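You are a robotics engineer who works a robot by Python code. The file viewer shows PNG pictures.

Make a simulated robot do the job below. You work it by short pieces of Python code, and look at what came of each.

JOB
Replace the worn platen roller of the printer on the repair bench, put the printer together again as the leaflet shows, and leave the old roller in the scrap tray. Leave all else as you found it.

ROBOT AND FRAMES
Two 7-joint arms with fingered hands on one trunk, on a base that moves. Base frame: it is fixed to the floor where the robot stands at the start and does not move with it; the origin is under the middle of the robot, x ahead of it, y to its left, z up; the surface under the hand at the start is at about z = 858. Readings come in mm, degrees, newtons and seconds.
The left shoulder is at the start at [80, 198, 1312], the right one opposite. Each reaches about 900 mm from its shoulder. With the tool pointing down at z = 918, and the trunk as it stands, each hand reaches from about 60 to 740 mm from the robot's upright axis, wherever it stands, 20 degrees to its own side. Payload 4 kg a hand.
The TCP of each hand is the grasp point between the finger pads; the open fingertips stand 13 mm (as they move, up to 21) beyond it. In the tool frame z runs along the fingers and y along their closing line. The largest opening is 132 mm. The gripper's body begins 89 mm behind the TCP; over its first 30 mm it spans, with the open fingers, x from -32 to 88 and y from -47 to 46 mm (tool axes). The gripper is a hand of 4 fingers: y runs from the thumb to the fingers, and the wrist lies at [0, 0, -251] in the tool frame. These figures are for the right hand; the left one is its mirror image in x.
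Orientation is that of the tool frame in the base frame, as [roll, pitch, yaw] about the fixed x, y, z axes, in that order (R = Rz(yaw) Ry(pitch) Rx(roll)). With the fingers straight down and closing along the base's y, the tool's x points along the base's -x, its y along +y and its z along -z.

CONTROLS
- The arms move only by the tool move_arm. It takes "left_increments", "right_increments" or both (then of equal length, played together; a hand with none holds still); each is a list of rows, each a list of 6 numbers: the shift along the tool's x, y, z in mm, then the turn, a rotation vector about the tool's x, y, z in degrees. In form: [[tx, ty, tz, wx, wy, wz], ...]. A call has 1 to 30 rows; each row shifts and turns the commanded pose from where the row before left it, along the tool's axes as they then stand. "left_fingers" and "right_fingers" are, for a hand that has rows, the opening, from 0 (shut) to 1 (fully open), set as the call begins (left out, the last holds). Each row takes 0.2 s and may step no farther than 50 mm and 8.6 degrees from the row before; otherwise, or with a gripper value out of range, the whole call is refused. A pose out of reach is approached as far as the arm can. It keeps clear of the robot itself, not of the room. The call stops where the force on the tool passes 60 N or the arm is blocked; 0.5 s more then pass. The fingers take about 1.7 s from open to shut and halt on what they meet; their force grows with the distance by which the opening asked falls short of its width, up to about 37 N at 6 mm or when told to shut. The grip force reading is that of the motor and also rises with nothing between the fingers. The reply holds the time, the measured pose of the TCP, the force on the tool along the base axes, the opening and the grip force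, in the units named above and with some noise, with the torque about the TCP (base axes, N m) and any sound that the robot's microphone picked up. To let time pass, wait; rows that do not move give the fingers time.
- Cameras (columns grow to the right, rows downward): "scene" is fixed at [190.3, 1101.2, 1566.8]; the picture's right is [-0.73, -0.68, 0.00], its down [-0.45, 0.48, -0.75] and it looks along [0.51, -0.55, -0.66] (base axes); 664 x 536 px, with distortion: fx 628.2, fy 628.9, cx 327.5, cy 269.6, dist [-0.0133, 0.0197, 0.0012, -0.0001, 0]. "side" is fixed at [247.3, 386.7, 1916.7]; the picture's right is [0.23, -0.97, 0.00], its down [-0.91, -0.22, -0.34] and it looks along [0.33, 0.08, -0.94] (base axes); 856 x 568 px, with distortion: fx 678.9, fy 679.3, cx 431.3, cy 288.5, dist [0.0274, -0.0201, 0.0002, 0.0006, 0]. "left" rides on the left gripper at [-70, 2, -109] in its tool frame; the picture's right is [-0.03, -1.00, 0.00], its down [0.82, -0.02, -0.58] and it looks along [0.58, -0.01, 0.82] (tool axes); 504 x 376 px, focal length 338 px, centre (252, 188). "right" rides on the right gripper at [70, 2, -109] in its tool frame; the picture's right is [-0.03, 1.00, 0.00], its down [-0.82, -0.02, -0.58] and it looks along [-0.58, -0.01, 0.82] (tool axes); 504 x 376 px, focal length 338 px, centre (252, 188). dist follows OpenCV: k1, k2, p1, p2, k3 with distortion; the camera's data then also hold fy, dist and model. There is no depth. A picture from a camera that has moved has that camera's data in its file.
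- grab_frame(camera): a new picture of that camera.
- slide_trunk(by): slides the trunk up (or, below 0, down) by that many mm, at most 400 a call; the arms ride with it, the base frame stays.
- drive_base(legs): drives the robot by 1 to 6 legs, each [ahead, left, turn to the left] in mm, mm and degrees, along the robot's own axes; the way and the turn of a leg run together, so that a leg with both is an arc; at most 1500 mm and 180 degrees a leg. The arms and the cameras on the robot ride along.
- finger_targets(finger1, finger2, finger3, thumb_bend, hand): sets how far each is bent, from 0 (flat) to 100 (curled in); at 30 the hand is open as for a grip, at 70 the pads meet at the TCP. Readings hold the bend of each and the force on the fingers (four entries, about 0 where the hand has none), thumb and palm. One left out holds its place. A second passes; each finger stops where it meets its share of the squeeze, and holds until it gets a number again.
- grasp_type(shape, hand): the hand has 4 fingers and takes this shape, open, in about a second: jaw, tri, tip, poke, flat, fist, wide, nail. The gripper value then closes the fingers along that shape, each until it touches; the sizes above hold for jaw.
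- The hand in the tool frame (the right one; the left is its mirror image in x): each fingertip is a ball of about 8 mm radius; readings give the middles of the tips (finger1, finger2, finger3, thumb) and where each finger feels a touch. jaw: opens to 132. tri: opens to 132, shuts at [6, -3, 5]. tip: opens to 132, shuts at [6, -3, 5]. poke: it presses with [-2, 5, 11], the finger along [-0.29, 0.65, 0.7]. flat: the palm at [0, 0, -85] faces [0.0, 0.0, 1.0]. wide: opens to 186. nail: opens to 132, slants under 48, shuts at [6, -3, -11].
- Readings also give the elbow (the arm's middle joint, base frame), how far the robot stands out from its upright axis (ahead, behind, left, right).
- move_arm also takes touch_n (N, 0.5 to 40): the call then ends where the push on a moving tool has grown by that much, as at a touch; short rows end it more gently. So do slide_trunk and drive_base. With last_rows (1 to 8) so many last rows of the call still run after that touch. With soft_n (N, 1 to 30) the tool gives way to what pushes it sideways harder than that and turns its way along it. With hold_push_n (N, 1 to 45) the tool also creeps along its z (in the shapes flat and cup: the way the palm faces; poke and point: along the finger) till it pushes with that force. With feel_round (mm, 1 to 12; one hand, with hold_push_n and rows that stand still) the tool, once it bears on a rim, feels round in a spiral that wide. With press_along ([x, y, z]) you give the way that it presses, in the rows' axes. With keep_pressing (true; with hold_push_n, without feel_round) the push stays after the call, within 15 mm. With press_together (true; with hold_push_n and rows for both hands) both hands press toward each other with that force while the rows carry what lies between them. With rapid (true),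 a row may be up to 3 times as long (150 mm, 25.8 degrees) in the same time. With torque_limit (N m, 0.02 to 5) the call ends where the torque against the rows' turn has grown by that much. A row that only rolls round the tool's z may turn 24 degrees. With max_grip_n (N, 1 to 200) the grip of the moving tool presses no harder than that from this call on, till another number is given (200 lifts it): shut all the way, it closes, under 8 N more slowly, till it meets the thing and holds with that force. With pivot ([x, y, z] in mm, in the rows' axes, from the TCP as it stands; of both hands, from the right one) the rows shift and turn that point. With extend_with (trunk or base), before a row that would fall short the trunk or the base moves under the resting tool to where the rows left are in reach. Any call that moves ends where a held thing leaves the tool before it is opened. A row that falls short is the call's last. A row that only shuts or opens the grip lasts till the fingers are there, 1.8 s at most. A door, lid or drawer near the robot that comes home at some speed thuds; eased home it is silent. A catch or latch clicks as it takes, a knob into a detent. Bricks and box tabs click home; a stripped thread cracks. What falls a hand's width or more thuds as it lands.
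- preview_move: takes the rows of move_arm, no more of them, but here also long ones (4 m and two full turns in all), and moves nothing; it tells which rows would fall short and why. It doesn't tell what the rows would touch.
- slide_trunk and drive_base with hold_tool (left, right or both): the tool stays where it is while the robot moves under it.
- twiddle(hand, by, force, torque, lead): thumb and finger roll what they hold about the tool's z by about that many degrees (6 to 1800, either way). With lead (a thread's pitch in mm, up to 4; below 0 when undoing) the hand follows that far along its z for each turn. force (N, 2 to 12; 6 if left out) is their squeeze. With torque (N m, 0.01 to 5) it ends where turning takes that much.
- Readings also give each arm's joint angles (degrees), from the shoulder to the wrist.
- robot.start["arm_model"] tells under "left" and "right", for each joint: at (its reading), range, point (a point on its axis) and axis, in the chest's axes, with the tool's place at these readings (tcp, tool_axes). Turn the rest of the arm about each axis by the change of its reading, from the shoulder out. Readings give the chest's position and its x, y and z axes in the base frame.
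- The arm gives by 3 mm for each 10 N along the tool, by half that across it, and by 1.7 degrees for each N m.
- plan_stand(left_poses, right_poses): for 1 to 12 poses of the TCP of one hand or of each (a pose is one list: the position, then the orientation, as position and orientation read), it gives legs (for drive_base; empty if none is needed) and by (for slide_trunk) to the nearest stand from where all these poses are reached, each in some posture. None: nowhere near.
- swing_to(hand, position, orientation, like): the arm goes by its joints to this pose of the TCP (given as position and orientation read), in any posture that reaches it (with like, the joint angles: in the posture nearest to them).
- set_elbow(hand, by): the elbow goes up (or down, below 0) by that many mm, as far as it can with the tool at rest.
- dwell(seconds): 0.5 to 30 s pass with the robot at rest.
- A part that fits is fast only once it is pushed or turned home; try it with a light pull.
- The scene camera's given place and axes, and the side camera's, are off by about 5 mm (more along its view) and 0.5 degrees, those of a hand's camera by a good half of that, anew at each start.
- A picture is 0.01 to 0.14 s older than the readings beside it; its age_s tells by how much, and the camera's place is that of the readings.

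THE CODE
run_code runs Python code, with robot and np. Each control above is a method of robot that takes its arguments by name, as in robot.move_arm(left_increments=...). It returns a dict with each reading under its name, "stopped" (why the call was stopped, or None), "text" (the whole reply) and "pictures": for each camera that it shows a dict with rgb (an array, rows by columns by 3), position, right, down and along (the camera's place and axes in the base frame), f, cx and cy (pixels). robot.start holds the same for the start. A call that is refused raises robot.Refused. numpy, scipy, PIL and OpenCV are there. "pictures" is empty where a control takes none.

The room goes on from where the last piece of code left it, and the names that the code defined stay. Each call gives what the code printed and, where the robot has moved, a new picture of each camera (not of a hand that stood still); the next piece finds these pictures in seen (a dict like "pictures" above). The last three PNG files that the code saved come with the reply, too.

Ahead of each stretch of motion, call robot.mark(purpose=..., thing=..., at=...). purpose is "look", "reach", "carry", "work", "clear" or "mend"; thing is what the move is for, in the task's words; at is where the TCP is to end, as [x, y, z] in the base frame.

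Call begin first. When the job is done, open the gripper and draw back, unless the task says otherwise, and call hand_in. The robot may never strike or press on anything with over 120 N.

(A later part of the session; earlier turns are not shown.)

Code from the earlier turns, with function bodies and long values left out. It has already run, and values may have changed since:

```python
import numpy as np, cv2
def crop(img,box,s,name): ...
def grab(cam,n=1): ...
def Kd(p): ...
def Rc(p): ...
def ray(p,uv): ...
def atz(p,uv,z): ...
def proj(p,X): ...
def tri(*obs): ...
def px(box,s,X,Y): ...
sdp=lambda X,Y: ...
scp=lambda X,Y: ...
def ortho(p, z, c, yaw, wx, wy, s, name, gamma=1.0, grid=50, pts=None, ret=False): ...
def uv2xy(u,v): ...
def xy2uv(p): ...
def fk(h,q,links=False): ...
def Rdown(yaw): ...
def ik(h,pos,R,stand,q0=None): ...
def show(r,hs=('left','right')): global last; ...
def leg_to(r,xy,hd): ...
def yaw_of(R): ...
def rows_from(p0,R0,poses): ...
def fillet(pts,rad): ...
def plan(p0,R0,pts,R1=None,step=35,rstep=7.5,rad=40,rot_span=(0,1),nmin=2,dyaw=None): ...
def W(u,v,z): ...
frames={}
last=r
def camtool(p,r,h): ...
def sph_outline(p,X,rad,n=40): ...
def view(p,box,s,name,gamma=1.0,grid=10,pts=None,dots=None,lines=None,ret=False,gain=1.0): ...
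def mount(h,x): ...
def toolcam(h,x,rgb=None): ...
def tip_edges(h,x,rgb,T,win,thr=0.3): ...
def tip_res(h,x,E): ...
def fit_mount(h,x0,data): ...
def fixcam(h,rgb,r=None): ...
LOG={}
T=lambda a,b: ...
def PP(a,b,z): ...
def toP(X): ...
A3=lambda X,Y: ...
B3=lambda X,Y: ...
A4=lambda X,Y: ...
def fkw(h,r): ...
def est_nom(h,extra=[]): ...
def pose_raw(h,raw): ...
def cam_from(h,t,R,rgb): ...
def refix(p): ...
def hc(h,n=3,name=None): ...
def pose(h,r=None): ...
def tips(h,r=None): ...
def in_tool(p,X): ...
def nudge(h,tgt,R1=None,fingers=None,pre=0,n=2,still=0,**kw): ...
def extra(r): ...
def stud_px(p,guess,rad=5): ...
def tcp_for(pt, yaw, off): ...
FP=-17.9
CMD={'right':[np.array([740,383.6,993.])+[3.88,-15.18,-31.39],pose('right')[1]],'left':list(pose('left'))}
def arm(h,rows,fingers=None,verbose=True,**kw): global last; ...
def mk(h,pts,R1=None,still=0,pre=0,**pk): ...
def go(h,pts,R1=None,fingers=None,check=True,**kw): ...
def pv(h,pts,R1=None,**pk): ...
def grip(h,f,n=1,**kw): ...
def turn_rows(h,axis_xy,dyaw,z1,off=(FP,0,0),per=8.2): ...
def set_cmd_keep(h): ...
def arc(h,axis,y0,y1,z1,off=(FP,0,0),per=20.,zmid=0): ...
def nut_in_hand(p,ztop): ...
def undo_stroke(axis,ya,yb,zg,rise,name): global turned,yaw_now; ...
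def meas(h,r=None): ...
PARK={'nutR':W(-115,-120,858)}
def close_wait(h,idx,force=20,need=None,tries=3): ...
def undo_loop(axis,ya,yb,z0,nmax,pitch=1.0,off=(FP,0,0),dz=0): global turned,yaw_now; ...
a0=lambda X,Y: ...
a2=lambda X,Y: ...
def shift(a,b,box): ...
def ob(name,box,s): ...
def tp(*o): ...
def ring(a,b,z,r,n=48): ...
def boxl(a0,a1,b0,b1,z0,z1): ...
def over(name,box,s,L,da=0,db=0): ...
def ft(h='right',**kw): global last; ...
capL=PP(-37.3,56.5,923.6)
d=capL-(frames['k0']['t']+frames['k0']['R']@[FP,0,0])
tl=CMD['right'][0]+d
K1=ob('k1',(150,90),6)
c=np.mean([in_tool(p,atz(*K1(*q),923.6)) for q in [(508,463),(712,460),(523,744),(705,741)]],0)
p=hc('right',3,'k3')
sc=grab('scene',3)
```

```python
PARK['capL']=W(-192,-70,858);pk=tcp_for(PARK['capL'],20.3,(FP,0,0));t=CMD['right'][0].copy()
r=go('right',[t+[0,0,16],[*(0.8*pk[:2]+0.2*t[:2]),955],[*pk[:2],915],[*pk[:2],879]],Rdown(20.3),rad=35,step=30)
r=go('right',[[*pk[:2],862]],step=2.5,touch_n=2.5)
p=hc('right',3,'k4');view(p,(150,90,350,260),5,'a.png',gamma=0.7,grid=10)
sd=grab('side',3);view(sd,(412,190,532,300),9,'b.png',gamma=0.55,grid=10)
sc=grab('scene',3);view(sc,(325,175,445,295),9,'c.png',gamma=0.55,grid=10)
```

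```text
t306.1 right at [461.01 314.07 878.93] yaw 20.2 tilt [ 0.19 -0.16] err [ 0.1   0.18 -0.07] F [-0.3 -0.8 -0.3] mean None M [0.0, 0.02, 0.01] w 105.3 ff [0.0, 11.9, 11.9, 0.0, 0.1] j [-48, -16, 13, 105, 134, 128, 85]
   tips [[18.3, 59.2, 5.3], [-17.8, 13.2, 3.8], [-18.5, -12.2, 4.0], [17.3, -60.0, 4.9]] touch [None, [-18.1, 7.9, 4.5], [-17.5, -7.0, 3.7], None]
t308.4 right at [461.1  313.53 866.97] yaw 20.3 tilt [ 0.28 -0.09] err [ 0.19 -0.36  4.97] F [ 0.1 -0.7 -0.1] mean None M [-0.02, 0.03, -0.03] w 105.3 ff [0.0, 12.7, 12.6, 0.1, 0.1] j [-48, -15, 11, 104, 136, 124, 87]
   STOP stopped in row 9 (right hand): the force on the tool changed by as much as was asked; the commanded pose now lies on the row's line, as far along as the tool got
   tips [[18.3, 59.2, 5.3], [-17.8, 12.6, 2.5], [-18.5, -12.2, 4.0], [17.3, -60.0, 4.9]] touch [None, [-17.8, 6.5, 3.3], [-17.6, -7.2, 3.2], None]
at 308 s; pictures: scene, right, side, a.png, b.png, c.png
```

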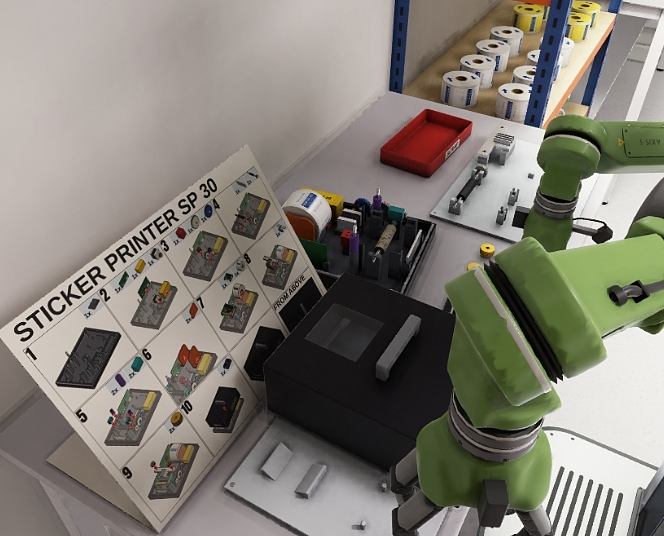

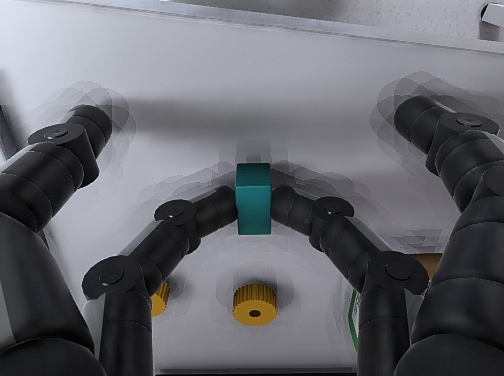

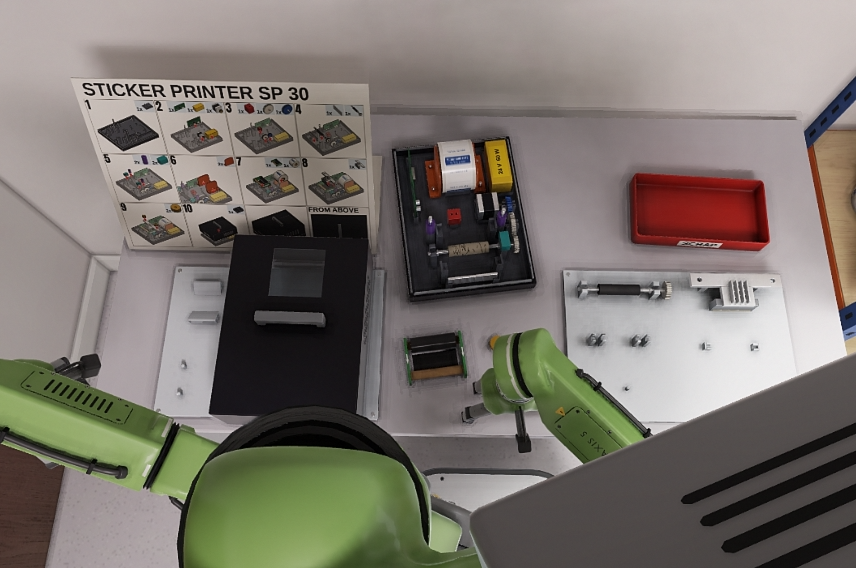

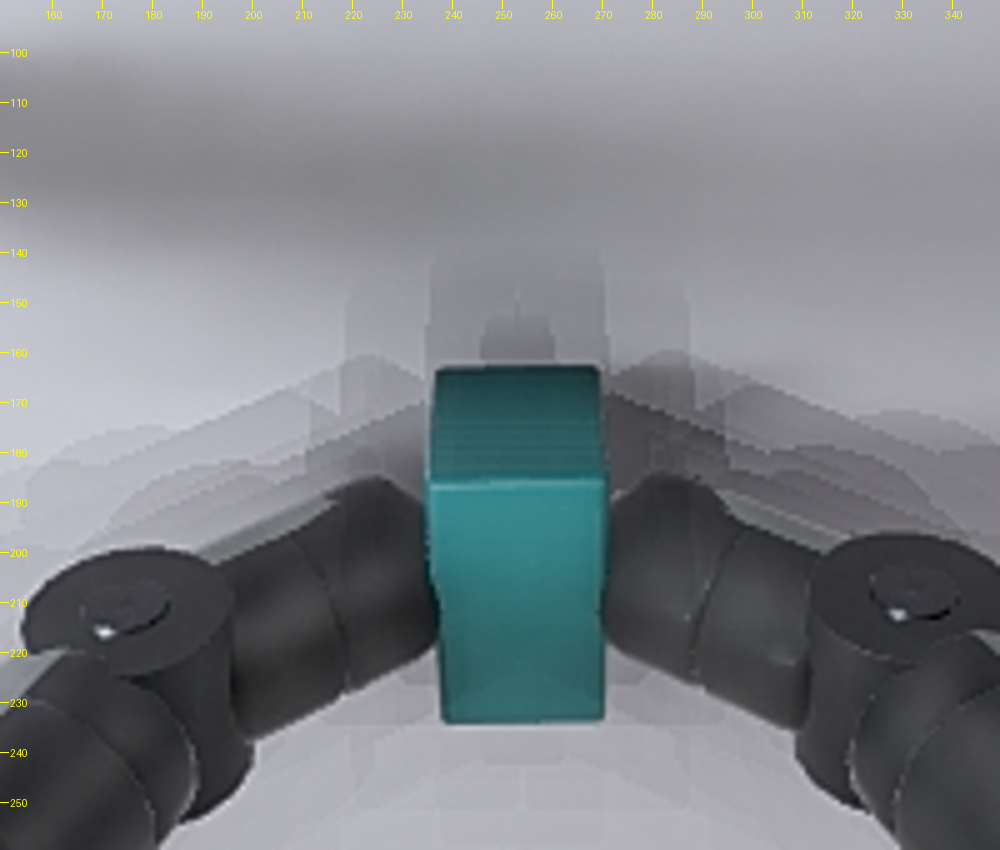

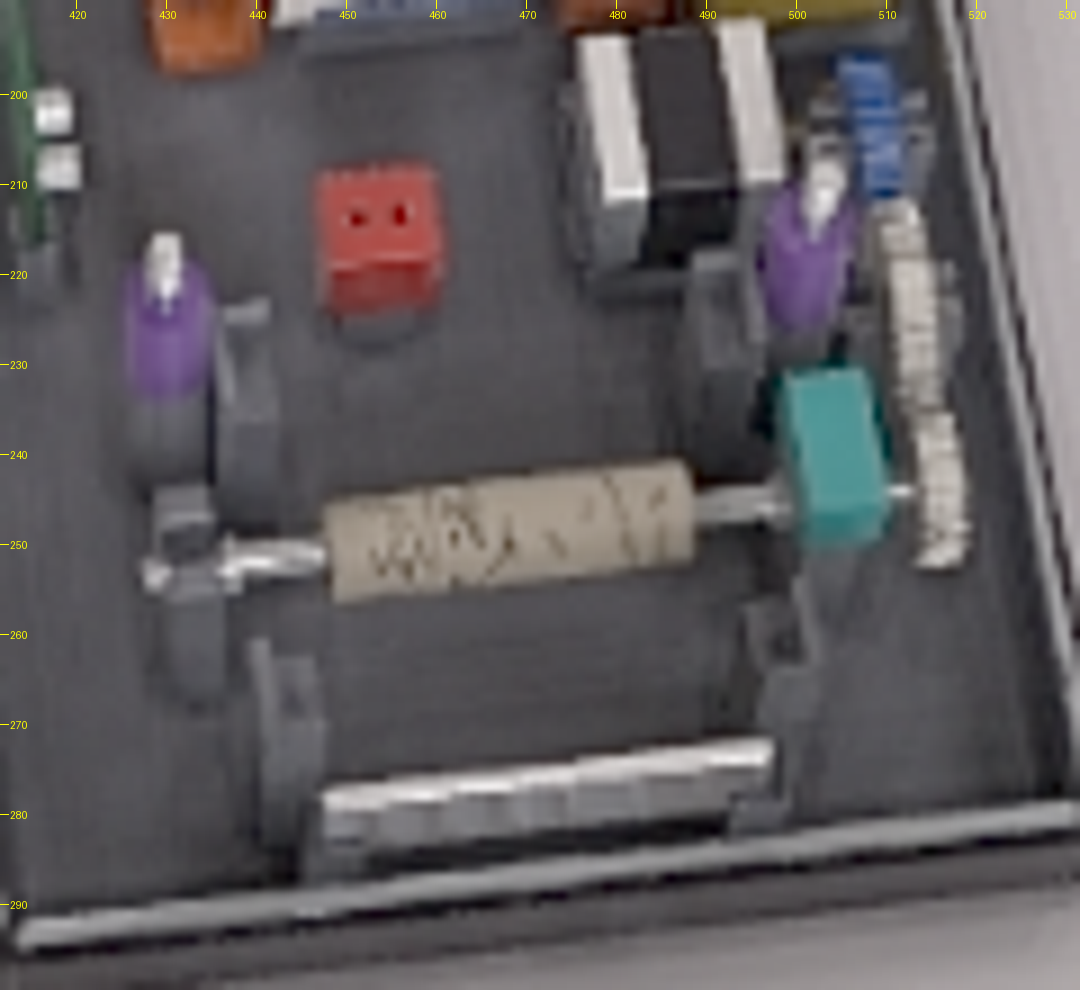

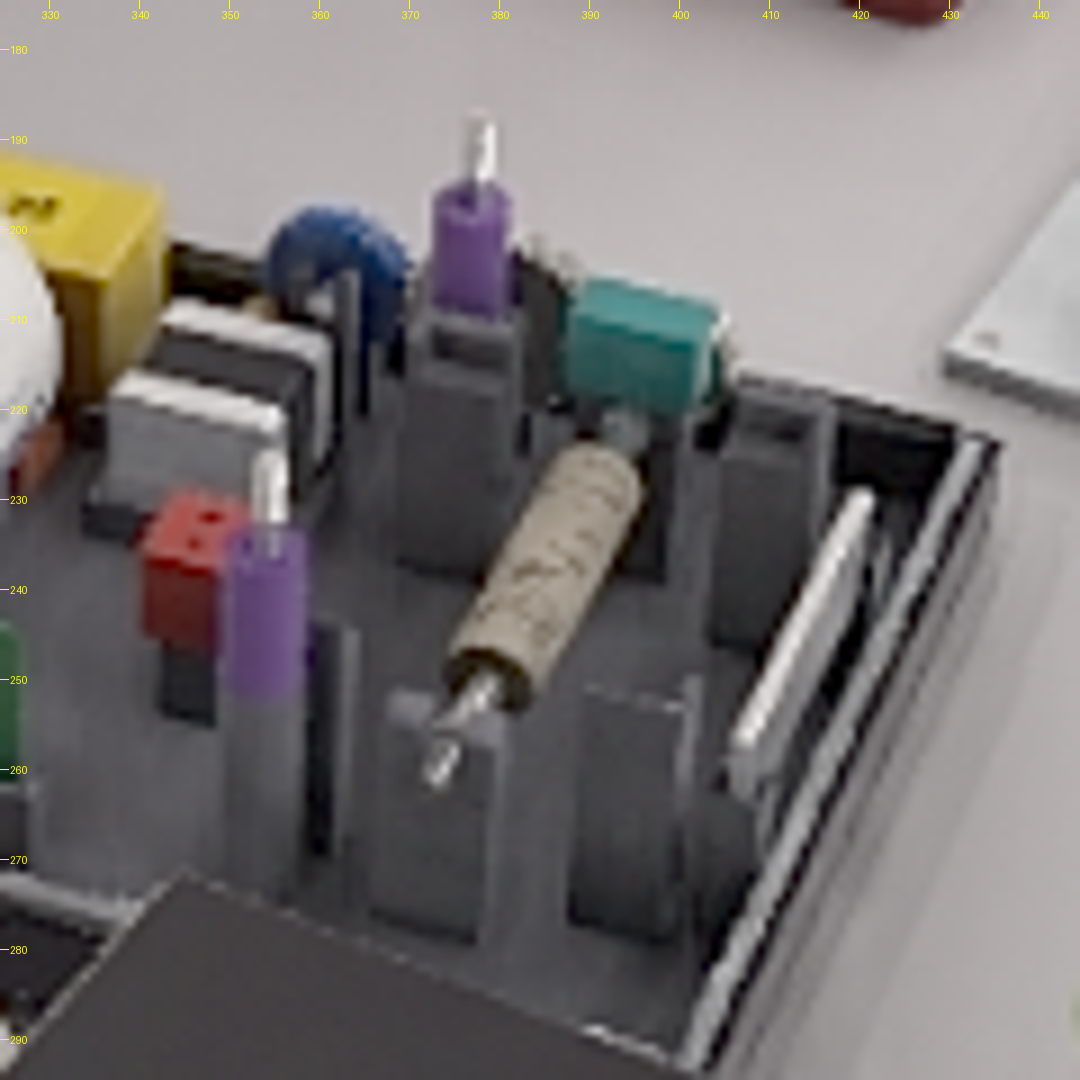

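```python
LOG['capL_park']=(CMD['right'][0].copy(),CMD['right'][1].copy(),meas('right'))
robot.mark(purpose='clear',thing='left bearing cap',at=(CMD['right'][0]+[0,0,40]).tolist())
r=ft(finger2=65,finger3=65)
frames['k5']=hc('right',2)
t=CMD['right'][0].copy();tl=tcp_for(PP(-37.2,-58.3,942),20.3,(FP,0,0))
robot.mark(purpose='reach',thing='right bearing cap',at=[*tl[:2],926])
r=go('right',[t+[0,0,50],[*(0.5*(t[:2]+tl[:2])),955],[*tl[:2],957],tl],Rdown(20.3),rad=30,step=30)
p=hc('right',3,'k6');view(p,(150,90,350,260),6,'a.png',gamma=0.7,grid=10,lines=[proj(p,l) for l in boxl(-50.2,-24.2,-65.5,-51.5,908,923.6)])
sd=grab('side',3);view(sd,(390,320,580,420),6,'b.png',gamma=0.9,grid=10)
```

```text
t 309.5 bend [38.0, 65.0, 65.0, 41.0] tips [[18.3, 59.2, 5.3], [-18.3, 16.0, 5.2], [-17.3, -17.1, 5.0], [17.3, -60.0, 4.9]] ff [0.0, 0.0, 0.0, 0.0, 0.0, 0.0] touch None F [-0.1, 0.4, 0.2] w 105.3 None
t312.7 right at [689.1  364.79 943.03] yaw 20.3 tilt [-0.09 -0.04] err [ 0.81 -0.2   1.03] F [-0.3 -1.6  0.1] mean None M [0.0, 0.04, 0.0] w 105.3 ff [0.0, 0.0, 0.1, 0.1, 0.0] j [-27, 18, 15, 72, 131, 133, 60]
at 313 s; pictures: scene, right, side, a.png, b.png
```

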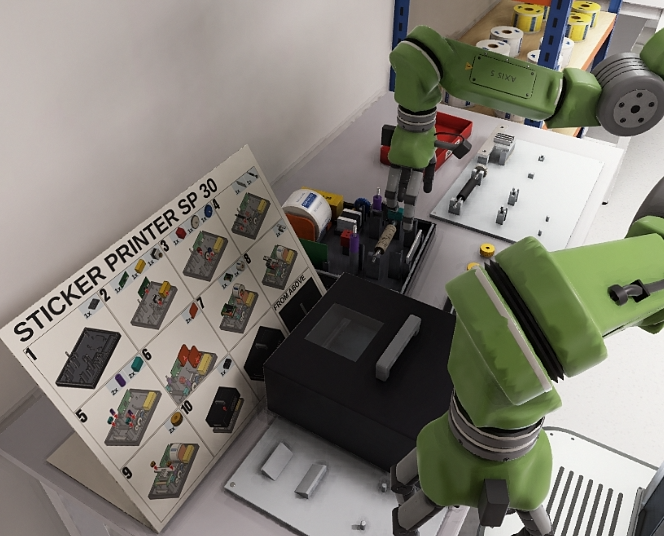

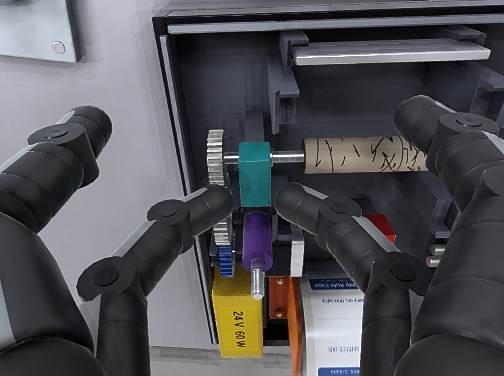

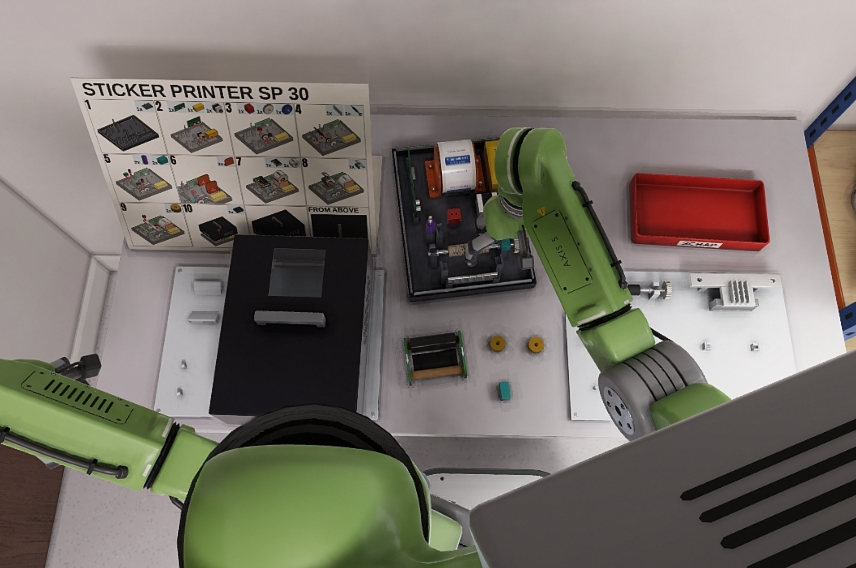

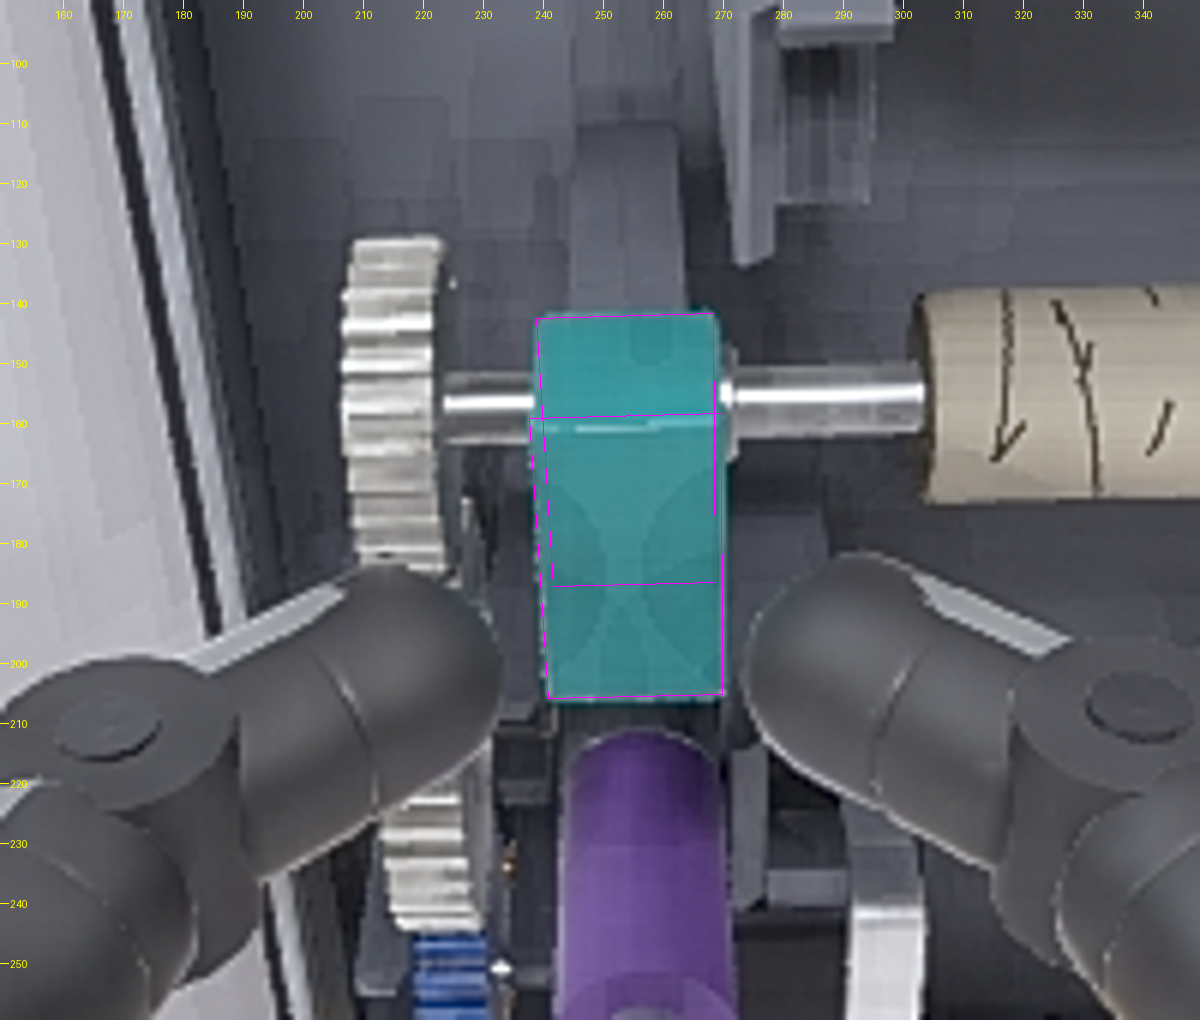

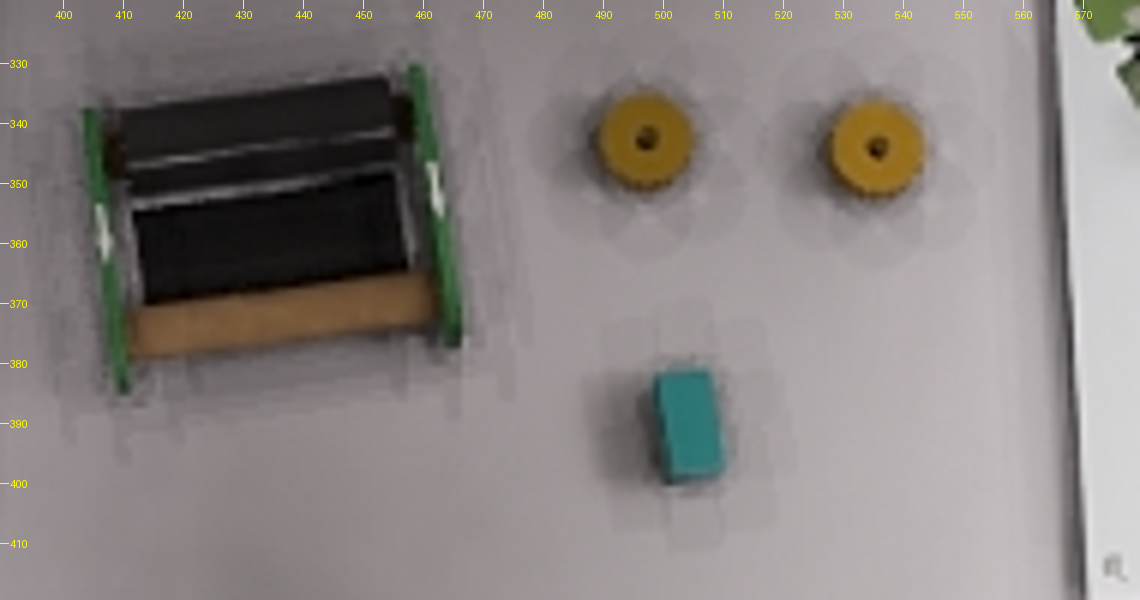

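```python
p=frames['k6'];K6=ob('k6',(150,90),6)
c=np.mean([in_tool(p,atz(*K6(*q),923.9)) for q in [(531,431),(728,423),(545,703),(726,698)]],0);print('cap top centre in tool',c)
r=arm('right',np.outer([.2,.25,.2,.12,.08,.08,.07],[0,0,c[2]-1.3,0,0,0])+np.outer([.5,.5,0,0,0,0,0],[c[0]-FP,c[1]+2.0,0,0,0,0]),touch_n=2)
p=hc('right',3,'k7');view(p,(150,90,350,260),6,'a.png',gamma=0.7,grid=10)
print(toP(p['t']),toP(meas('right')[0]))
```

```text
cap top centre in tool [-18.33   0.73  18.38]
t315.0 right at [688.55 368.6  926.68] yaw 20.3 tilt [-0.16  0.01] err [0.61 0.95 1.51] F [-0.5 -0.5 -0.8] mean None M [-0.02, 0.03, -0.01] w 105.3 ff [0.1, 0.1, 0.6, 0.0, 0.0] j [-27, 19, 12, 71, 134, 128, 63]
   STOP stopped in row 7 (right hand): the force on the tool changed by as much as was asked; the commanded pose now lies on the row's line, as far along as the tool got
   tips [[18.3, 59.2, 5.3], [-17.5, 15.5, 5.2], [-18.4, -16.2, 5.2], [17.3, -60.0, 4.9]] touch [None, None, [-17.6, -9.3, 5.1], None]
[-53.4 -55.  927.1] [-53.6 -55.  926.7]
at 315 s; pictures: scene, right, side, a.png
```

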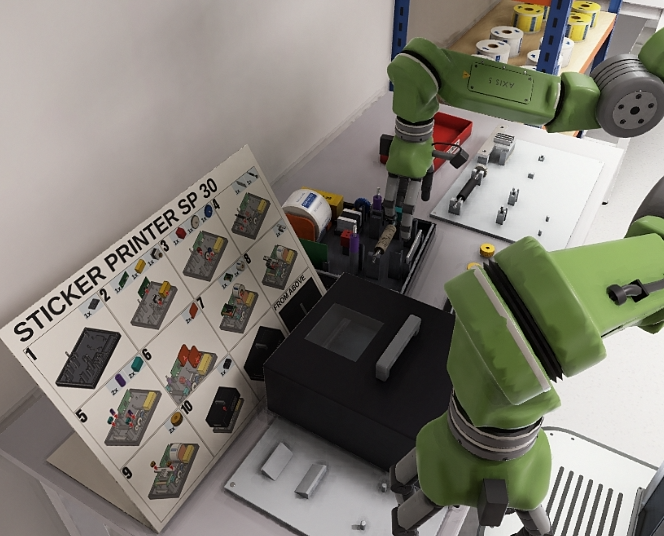

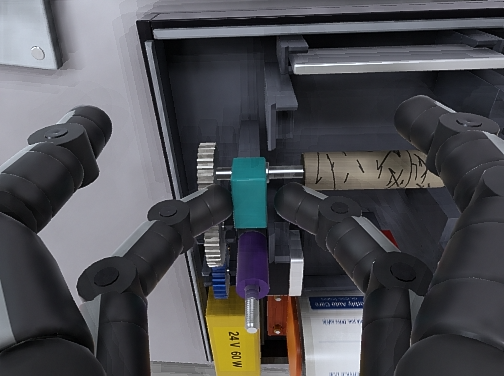

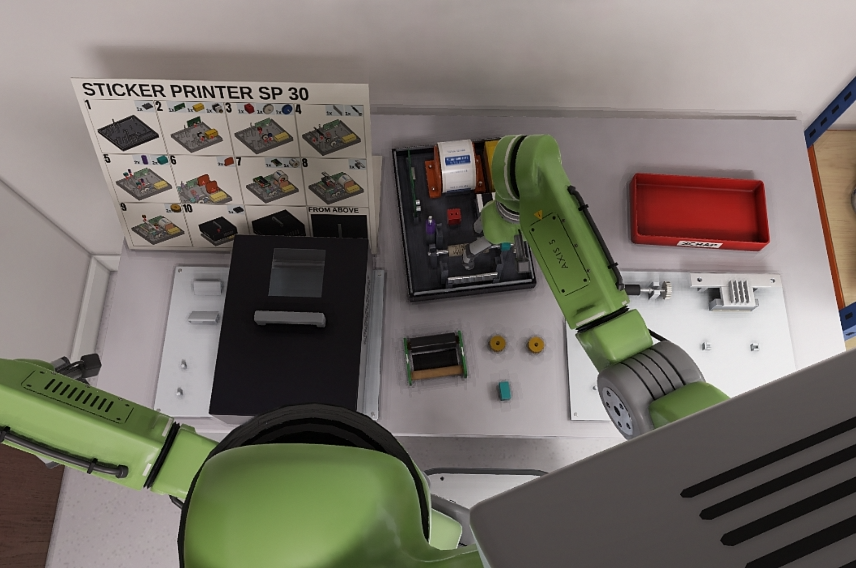

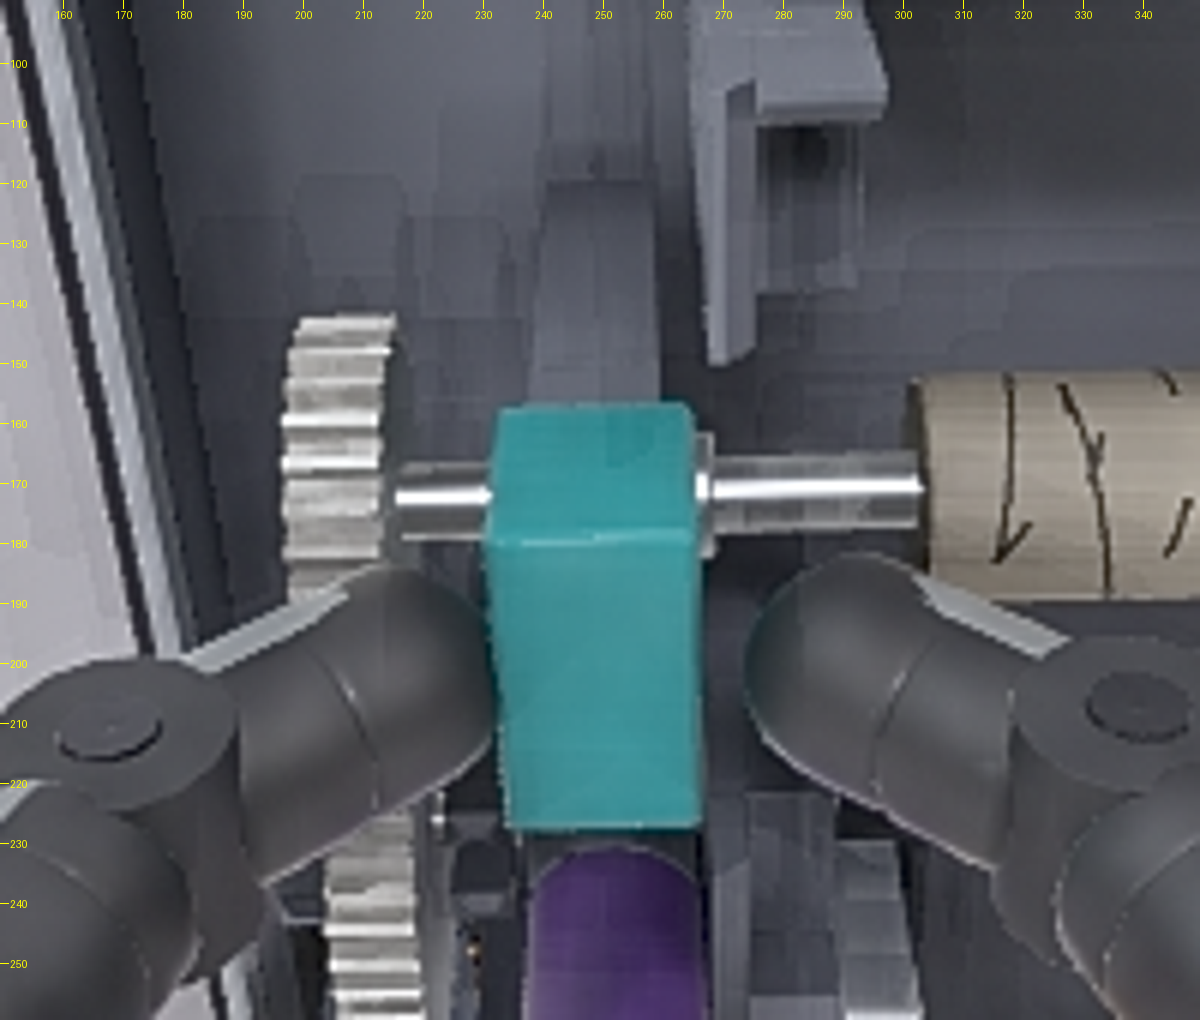

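```python
r=ft(finger2=76,finger3=76)
p=hc('right',3,'k8');LOG['capR_home']=(CMD['right'][0].copy(),CMD['right'][1].copy(),meas('right'))
PARK['capR']=W(85,-205,858)
if min(r['right_finger forces'][1:3])>6:
    robot.mark(purpose='carry',thing='right bearing cap',at=tcp_for(PARK['capR']+[0,0,12],20.3,(FP,0,0)).tolist())
    r=go('right',[CMD['right'][0]+[0,0,20]],step=3.5,touch_n=10)
view(p,(150,90,350,260),5,'b.png',gamma=0.7,grid=10)
p=hc('right',3,'k9');view(p,(150,90,350,260),6,'a.png',gamma=0.7,grid=10)
```

```text
t 316.0 bend [38.0, 70.0, 66.0, 41.0] tips [[18.3, 59.2, 5.3], [-17.8, 9.3, 2.4], [-17.4, -16.4, 3.1], [17.3, -60.0, 4.9]] ff [0.0, 11.7, 11.7, 0.0, 0.0, 0.0] touch [None, [-17.8, 4.3, 3.1], [-18.0, -10.4, 4.4], None] F [-0.3, 0.3, 0.2] w 105.3 None
t317.9 right at [687.39 368.02 948.99] yaw 20.3 tilt [-0.04  0.09] err [-1.16 -0.59  2.3 ] F [-0.6 -0.9  0.3] mean None M [0.01, 0.05, 0.04] w 105.3 ff [0.1, 11.7, 11.8, 0.1, 0.0] j [-27, 18, 16, 72, 130, 134, 60]
   tips [[18.3, 59.2, 5.3], [-17.8, 9.3, 2.4], [-17.4, -16.4, 3.1], [17.3, -60.0, 4.9]] touch [None, [-17.4, 4.2, 3.1], [-17.9, -11.0, 4.1], None]
at 318 s; pictures: scene, right, side, b.png, a.png
```

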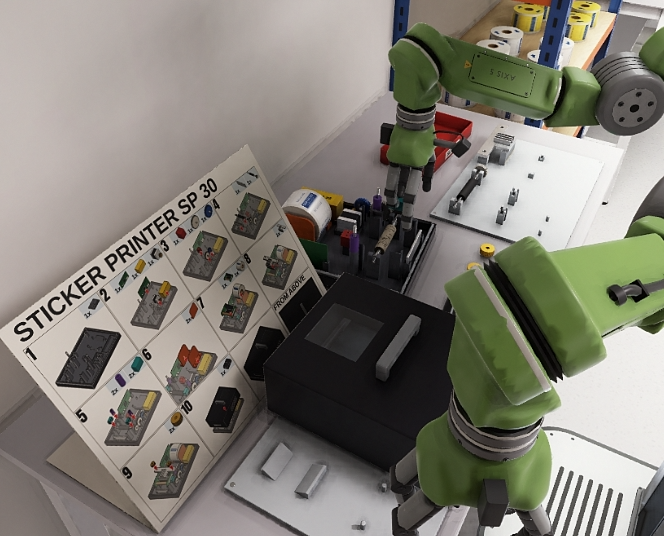

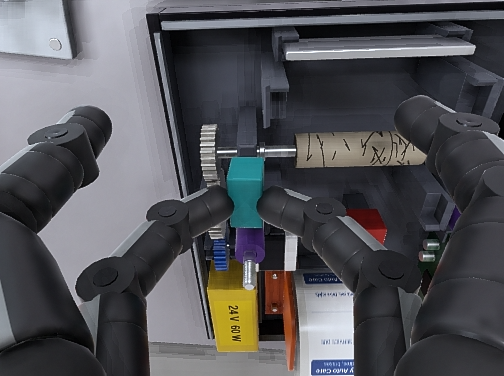

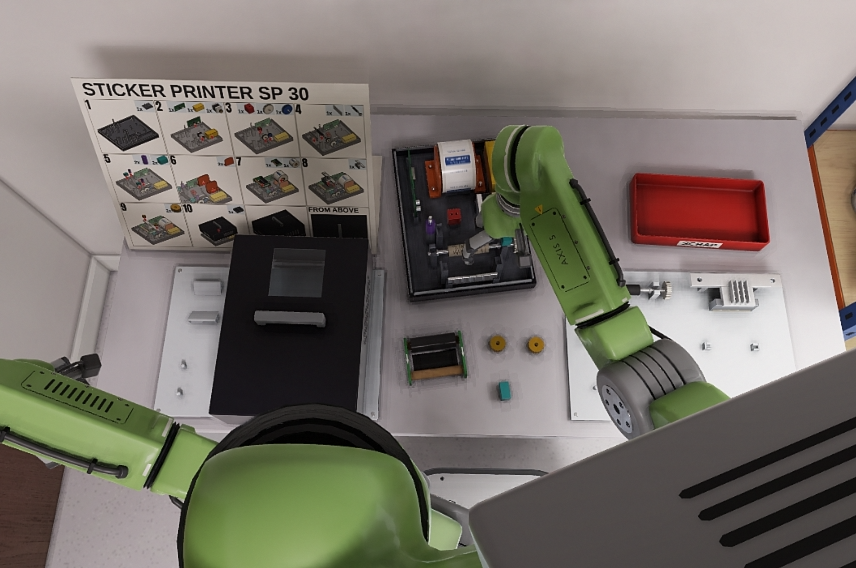

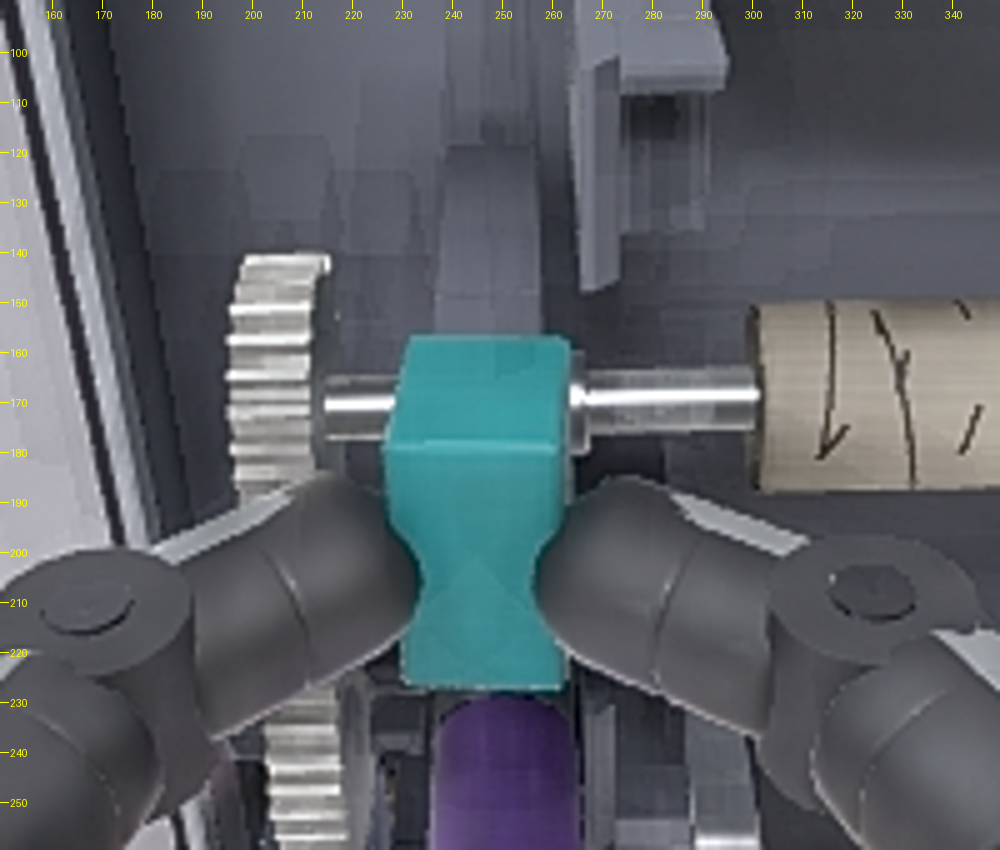

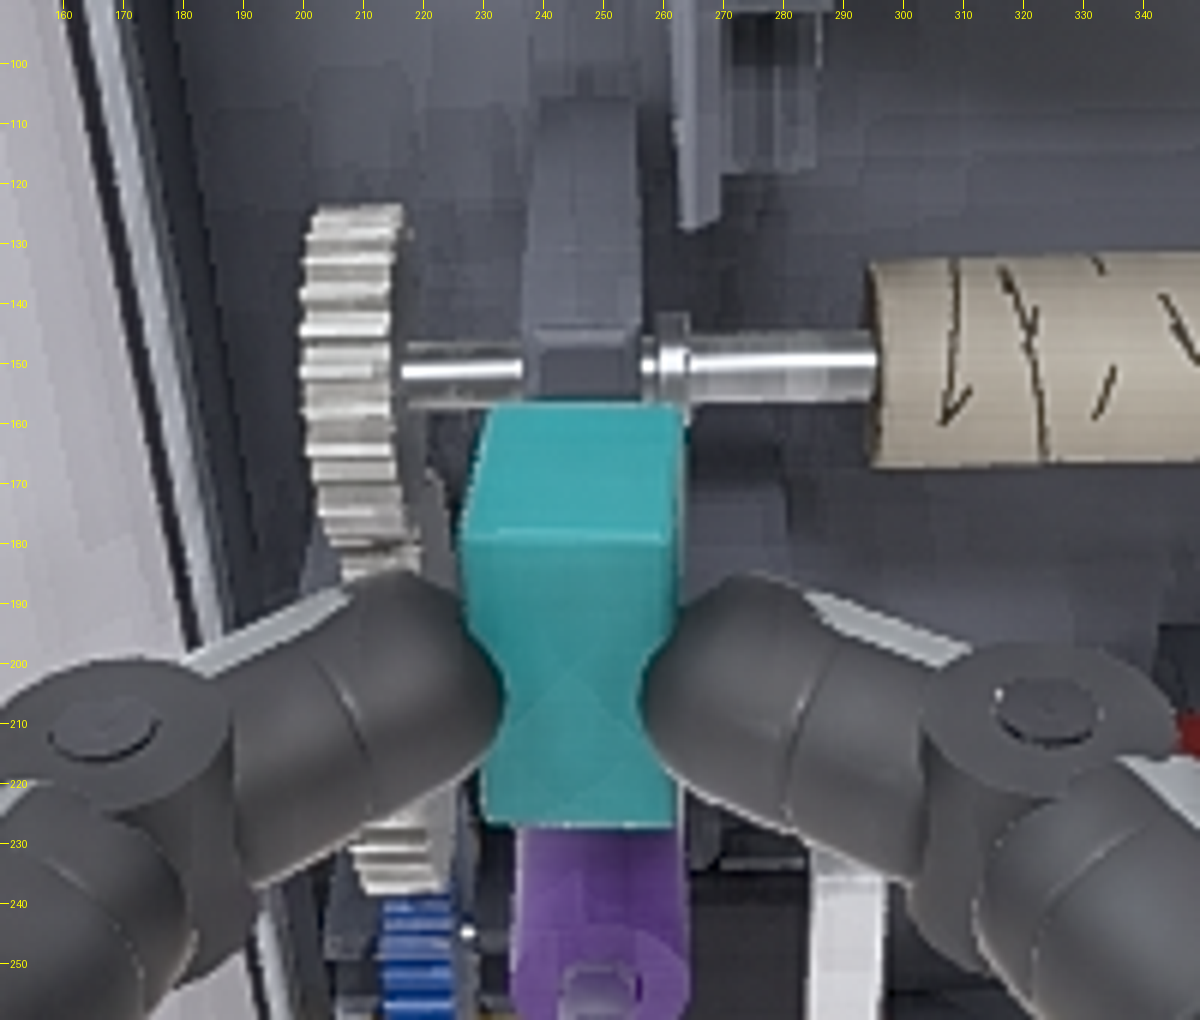

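```python
import inspect
print(meas('right'), CMD['right'])
print(PARK); print(list(LOG.keys())); print(list(frames.keys()))
```

```text
(array([687.39, 368.02, 948.99]), array([[-0.94, -0.35, -0.  ],
       [-0.35,  0.94,  0.  ],
       [ 0.  ,  0.  , -1.  ]])) [array([688.26, 368.46, 947.26]), array([[-0.94, -0.35, -0.  ],
       [-0.35,  0.94,  0.  ],
       [ 0.  ,  0.  , -1.  ]])]
{'nutR': array([563.7 , 287.95, 858.  ]), 'nutL': array([550.71, 346.53, 858.  ]), 'cass': array([504.66, 438.75, 876.  ]), 'capL': array([477.7, 320.1, 858. ]), 'capR': array([777.36, 248.26, 858.  ])}
['cover_home', 'cover_park', 'cover_park_open', 'nutR_park', 'nutL_park', 'head_home', 'head_park', 'cass_home', 'cass_park', 'capL_home', 'capL_park', 'capR_home']
['r0', 'l0', 'r1', 'l1', 'l2', 'l2f', 'l3', 'l4', 'l5', 'r2', 'l6', 'l7', 'r3', 'r4', 'r5', 'r6', 'r7', 'r8', 'r9', 'r10', 'r11', 'n1', 'n2', 'n3', 'n4', 'n5', 'nutR_down', 'n6', 'n7', 'n8', 'n9', 'n10', 'n11', 'n12', 'nutL_down', 'h0', 'h1', 'h2', 'h3', 'h4', 'h5', 'h6', 'h7', 'c0', 'c1', 'c2', 'c3', 'c4', 'c5', 'k0', 'k1', 'k2', 'k3', 'k4', 'k5', 'k6', 'k7', 'k8', 'k9']
at 318 s; pictures: none, as the robot has not moved
```

```python
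sc=grab('scene',4); sd=grab('side',4)
view(sc,(0,0,664,536),1.6,'a.png',grid=50,pts=proj(sc,[PARK['capR']]))
view(sd,(0,0,856,568),1.4,'b.png',grid=50,pts=proj(sd,[PARK['capR']]))
p=hc('right',3,'k10'); view(p,(0,0,504,376),2,'c.png',grid=50)
```

```text
at 318 s; pictures: a.png, b.png, c.png
```

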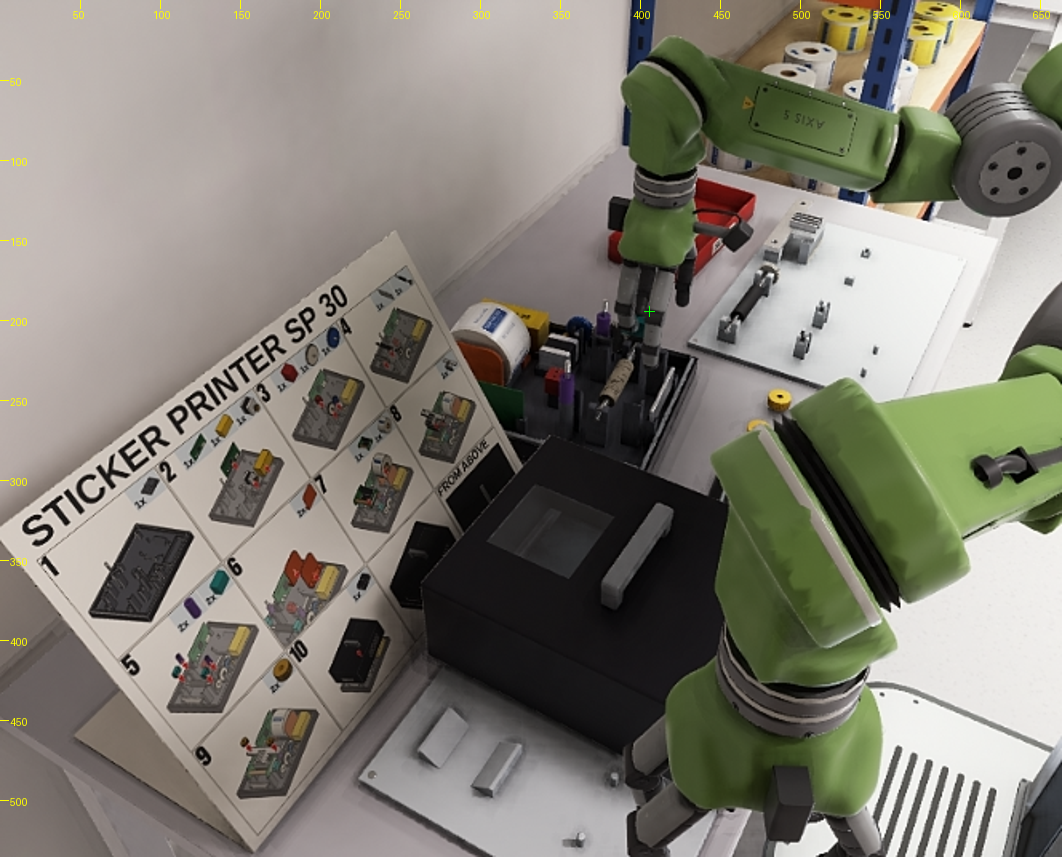

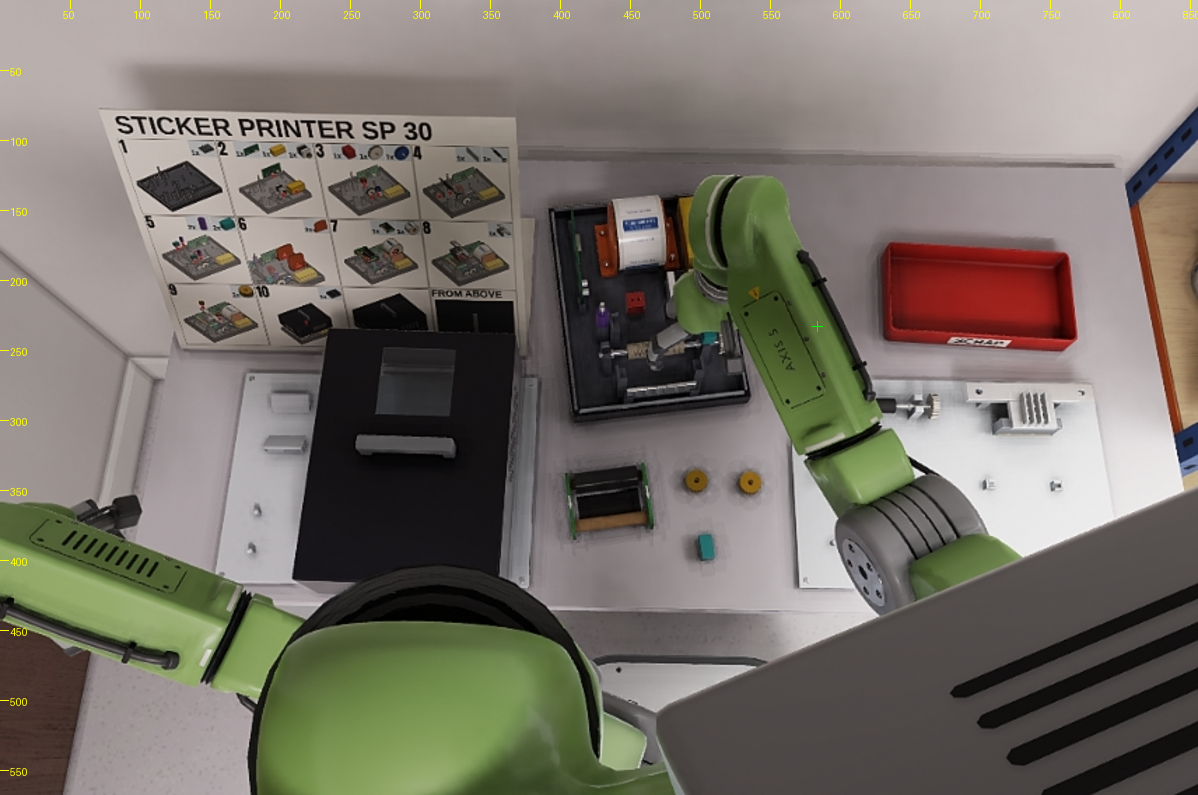

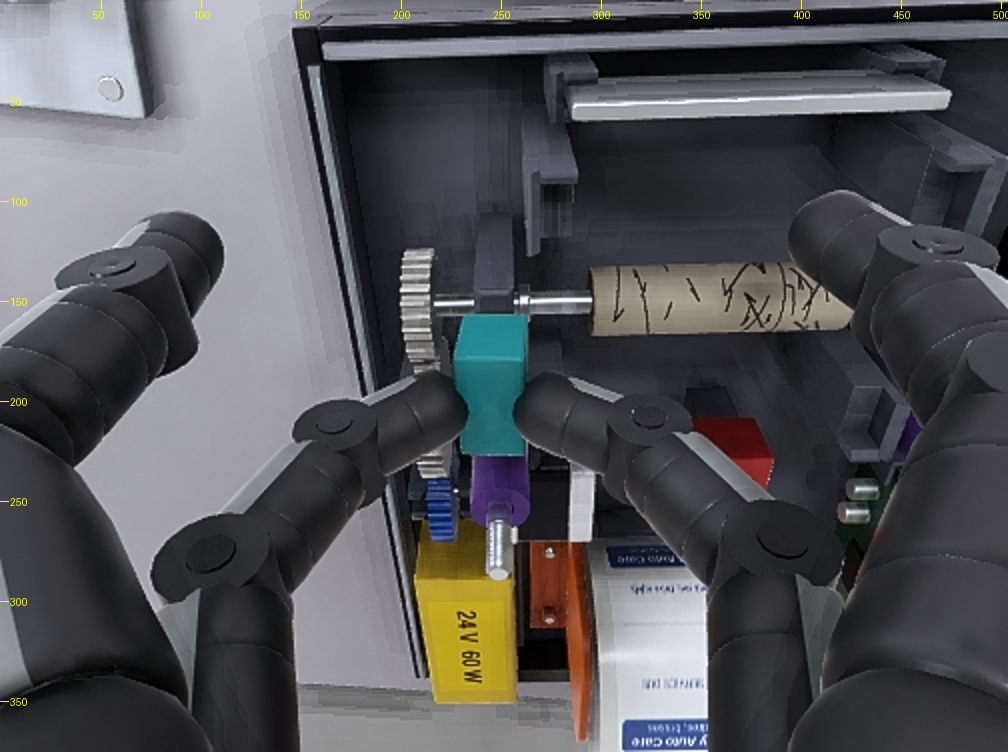

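```python
T=tcp_for(PARK['capR'],20.3,(FP,0,0)); print(T,toP(T))
robot.mark(purpose='carry',thing='right bearing cap',at=[float(T[0]),float(T[1]),870.])
p0=CMD['right'][0]; a0,b0,_=toP(p0)
r=go('right',[PP(a0,b0-15,962),PP(a0+8,-160,962),[T[0],T[1],930],[T[0],T[1],879]],step=25,rad=20)
p=hc('right',3,'k11'); view(p,(0,0,504,376),2,'c.png',grid=50)
```

```text
[760.57 242.05 858.  ] [ -30.2 -198.7  858. ]
t320.6 right at [761.42 243.1  880.12] yaw 20.3 tilt [-0.17  0.04] err [0.85 1.05 1.12] F [-0.7  0.1  0.4] mean None M [0.01, 0.0, 0.04] w 105.3 ff [0.0, 11.8, 11.9, 0.0, 0.0] j [-10, 20, 9, 66, 141, 116, 53]
   tips [[18.3, 59.2, 5.3], [-17.8, 9.3, 2.4], [-17.4, -16.4, 3.1], [17.3, -60.0, 4.9]] touch [None, [-18.0, 4.5, 2.2], [-17.5, -11.0, 3.6], None]
at 321 s; pictures: scene, right, side, c.png
```

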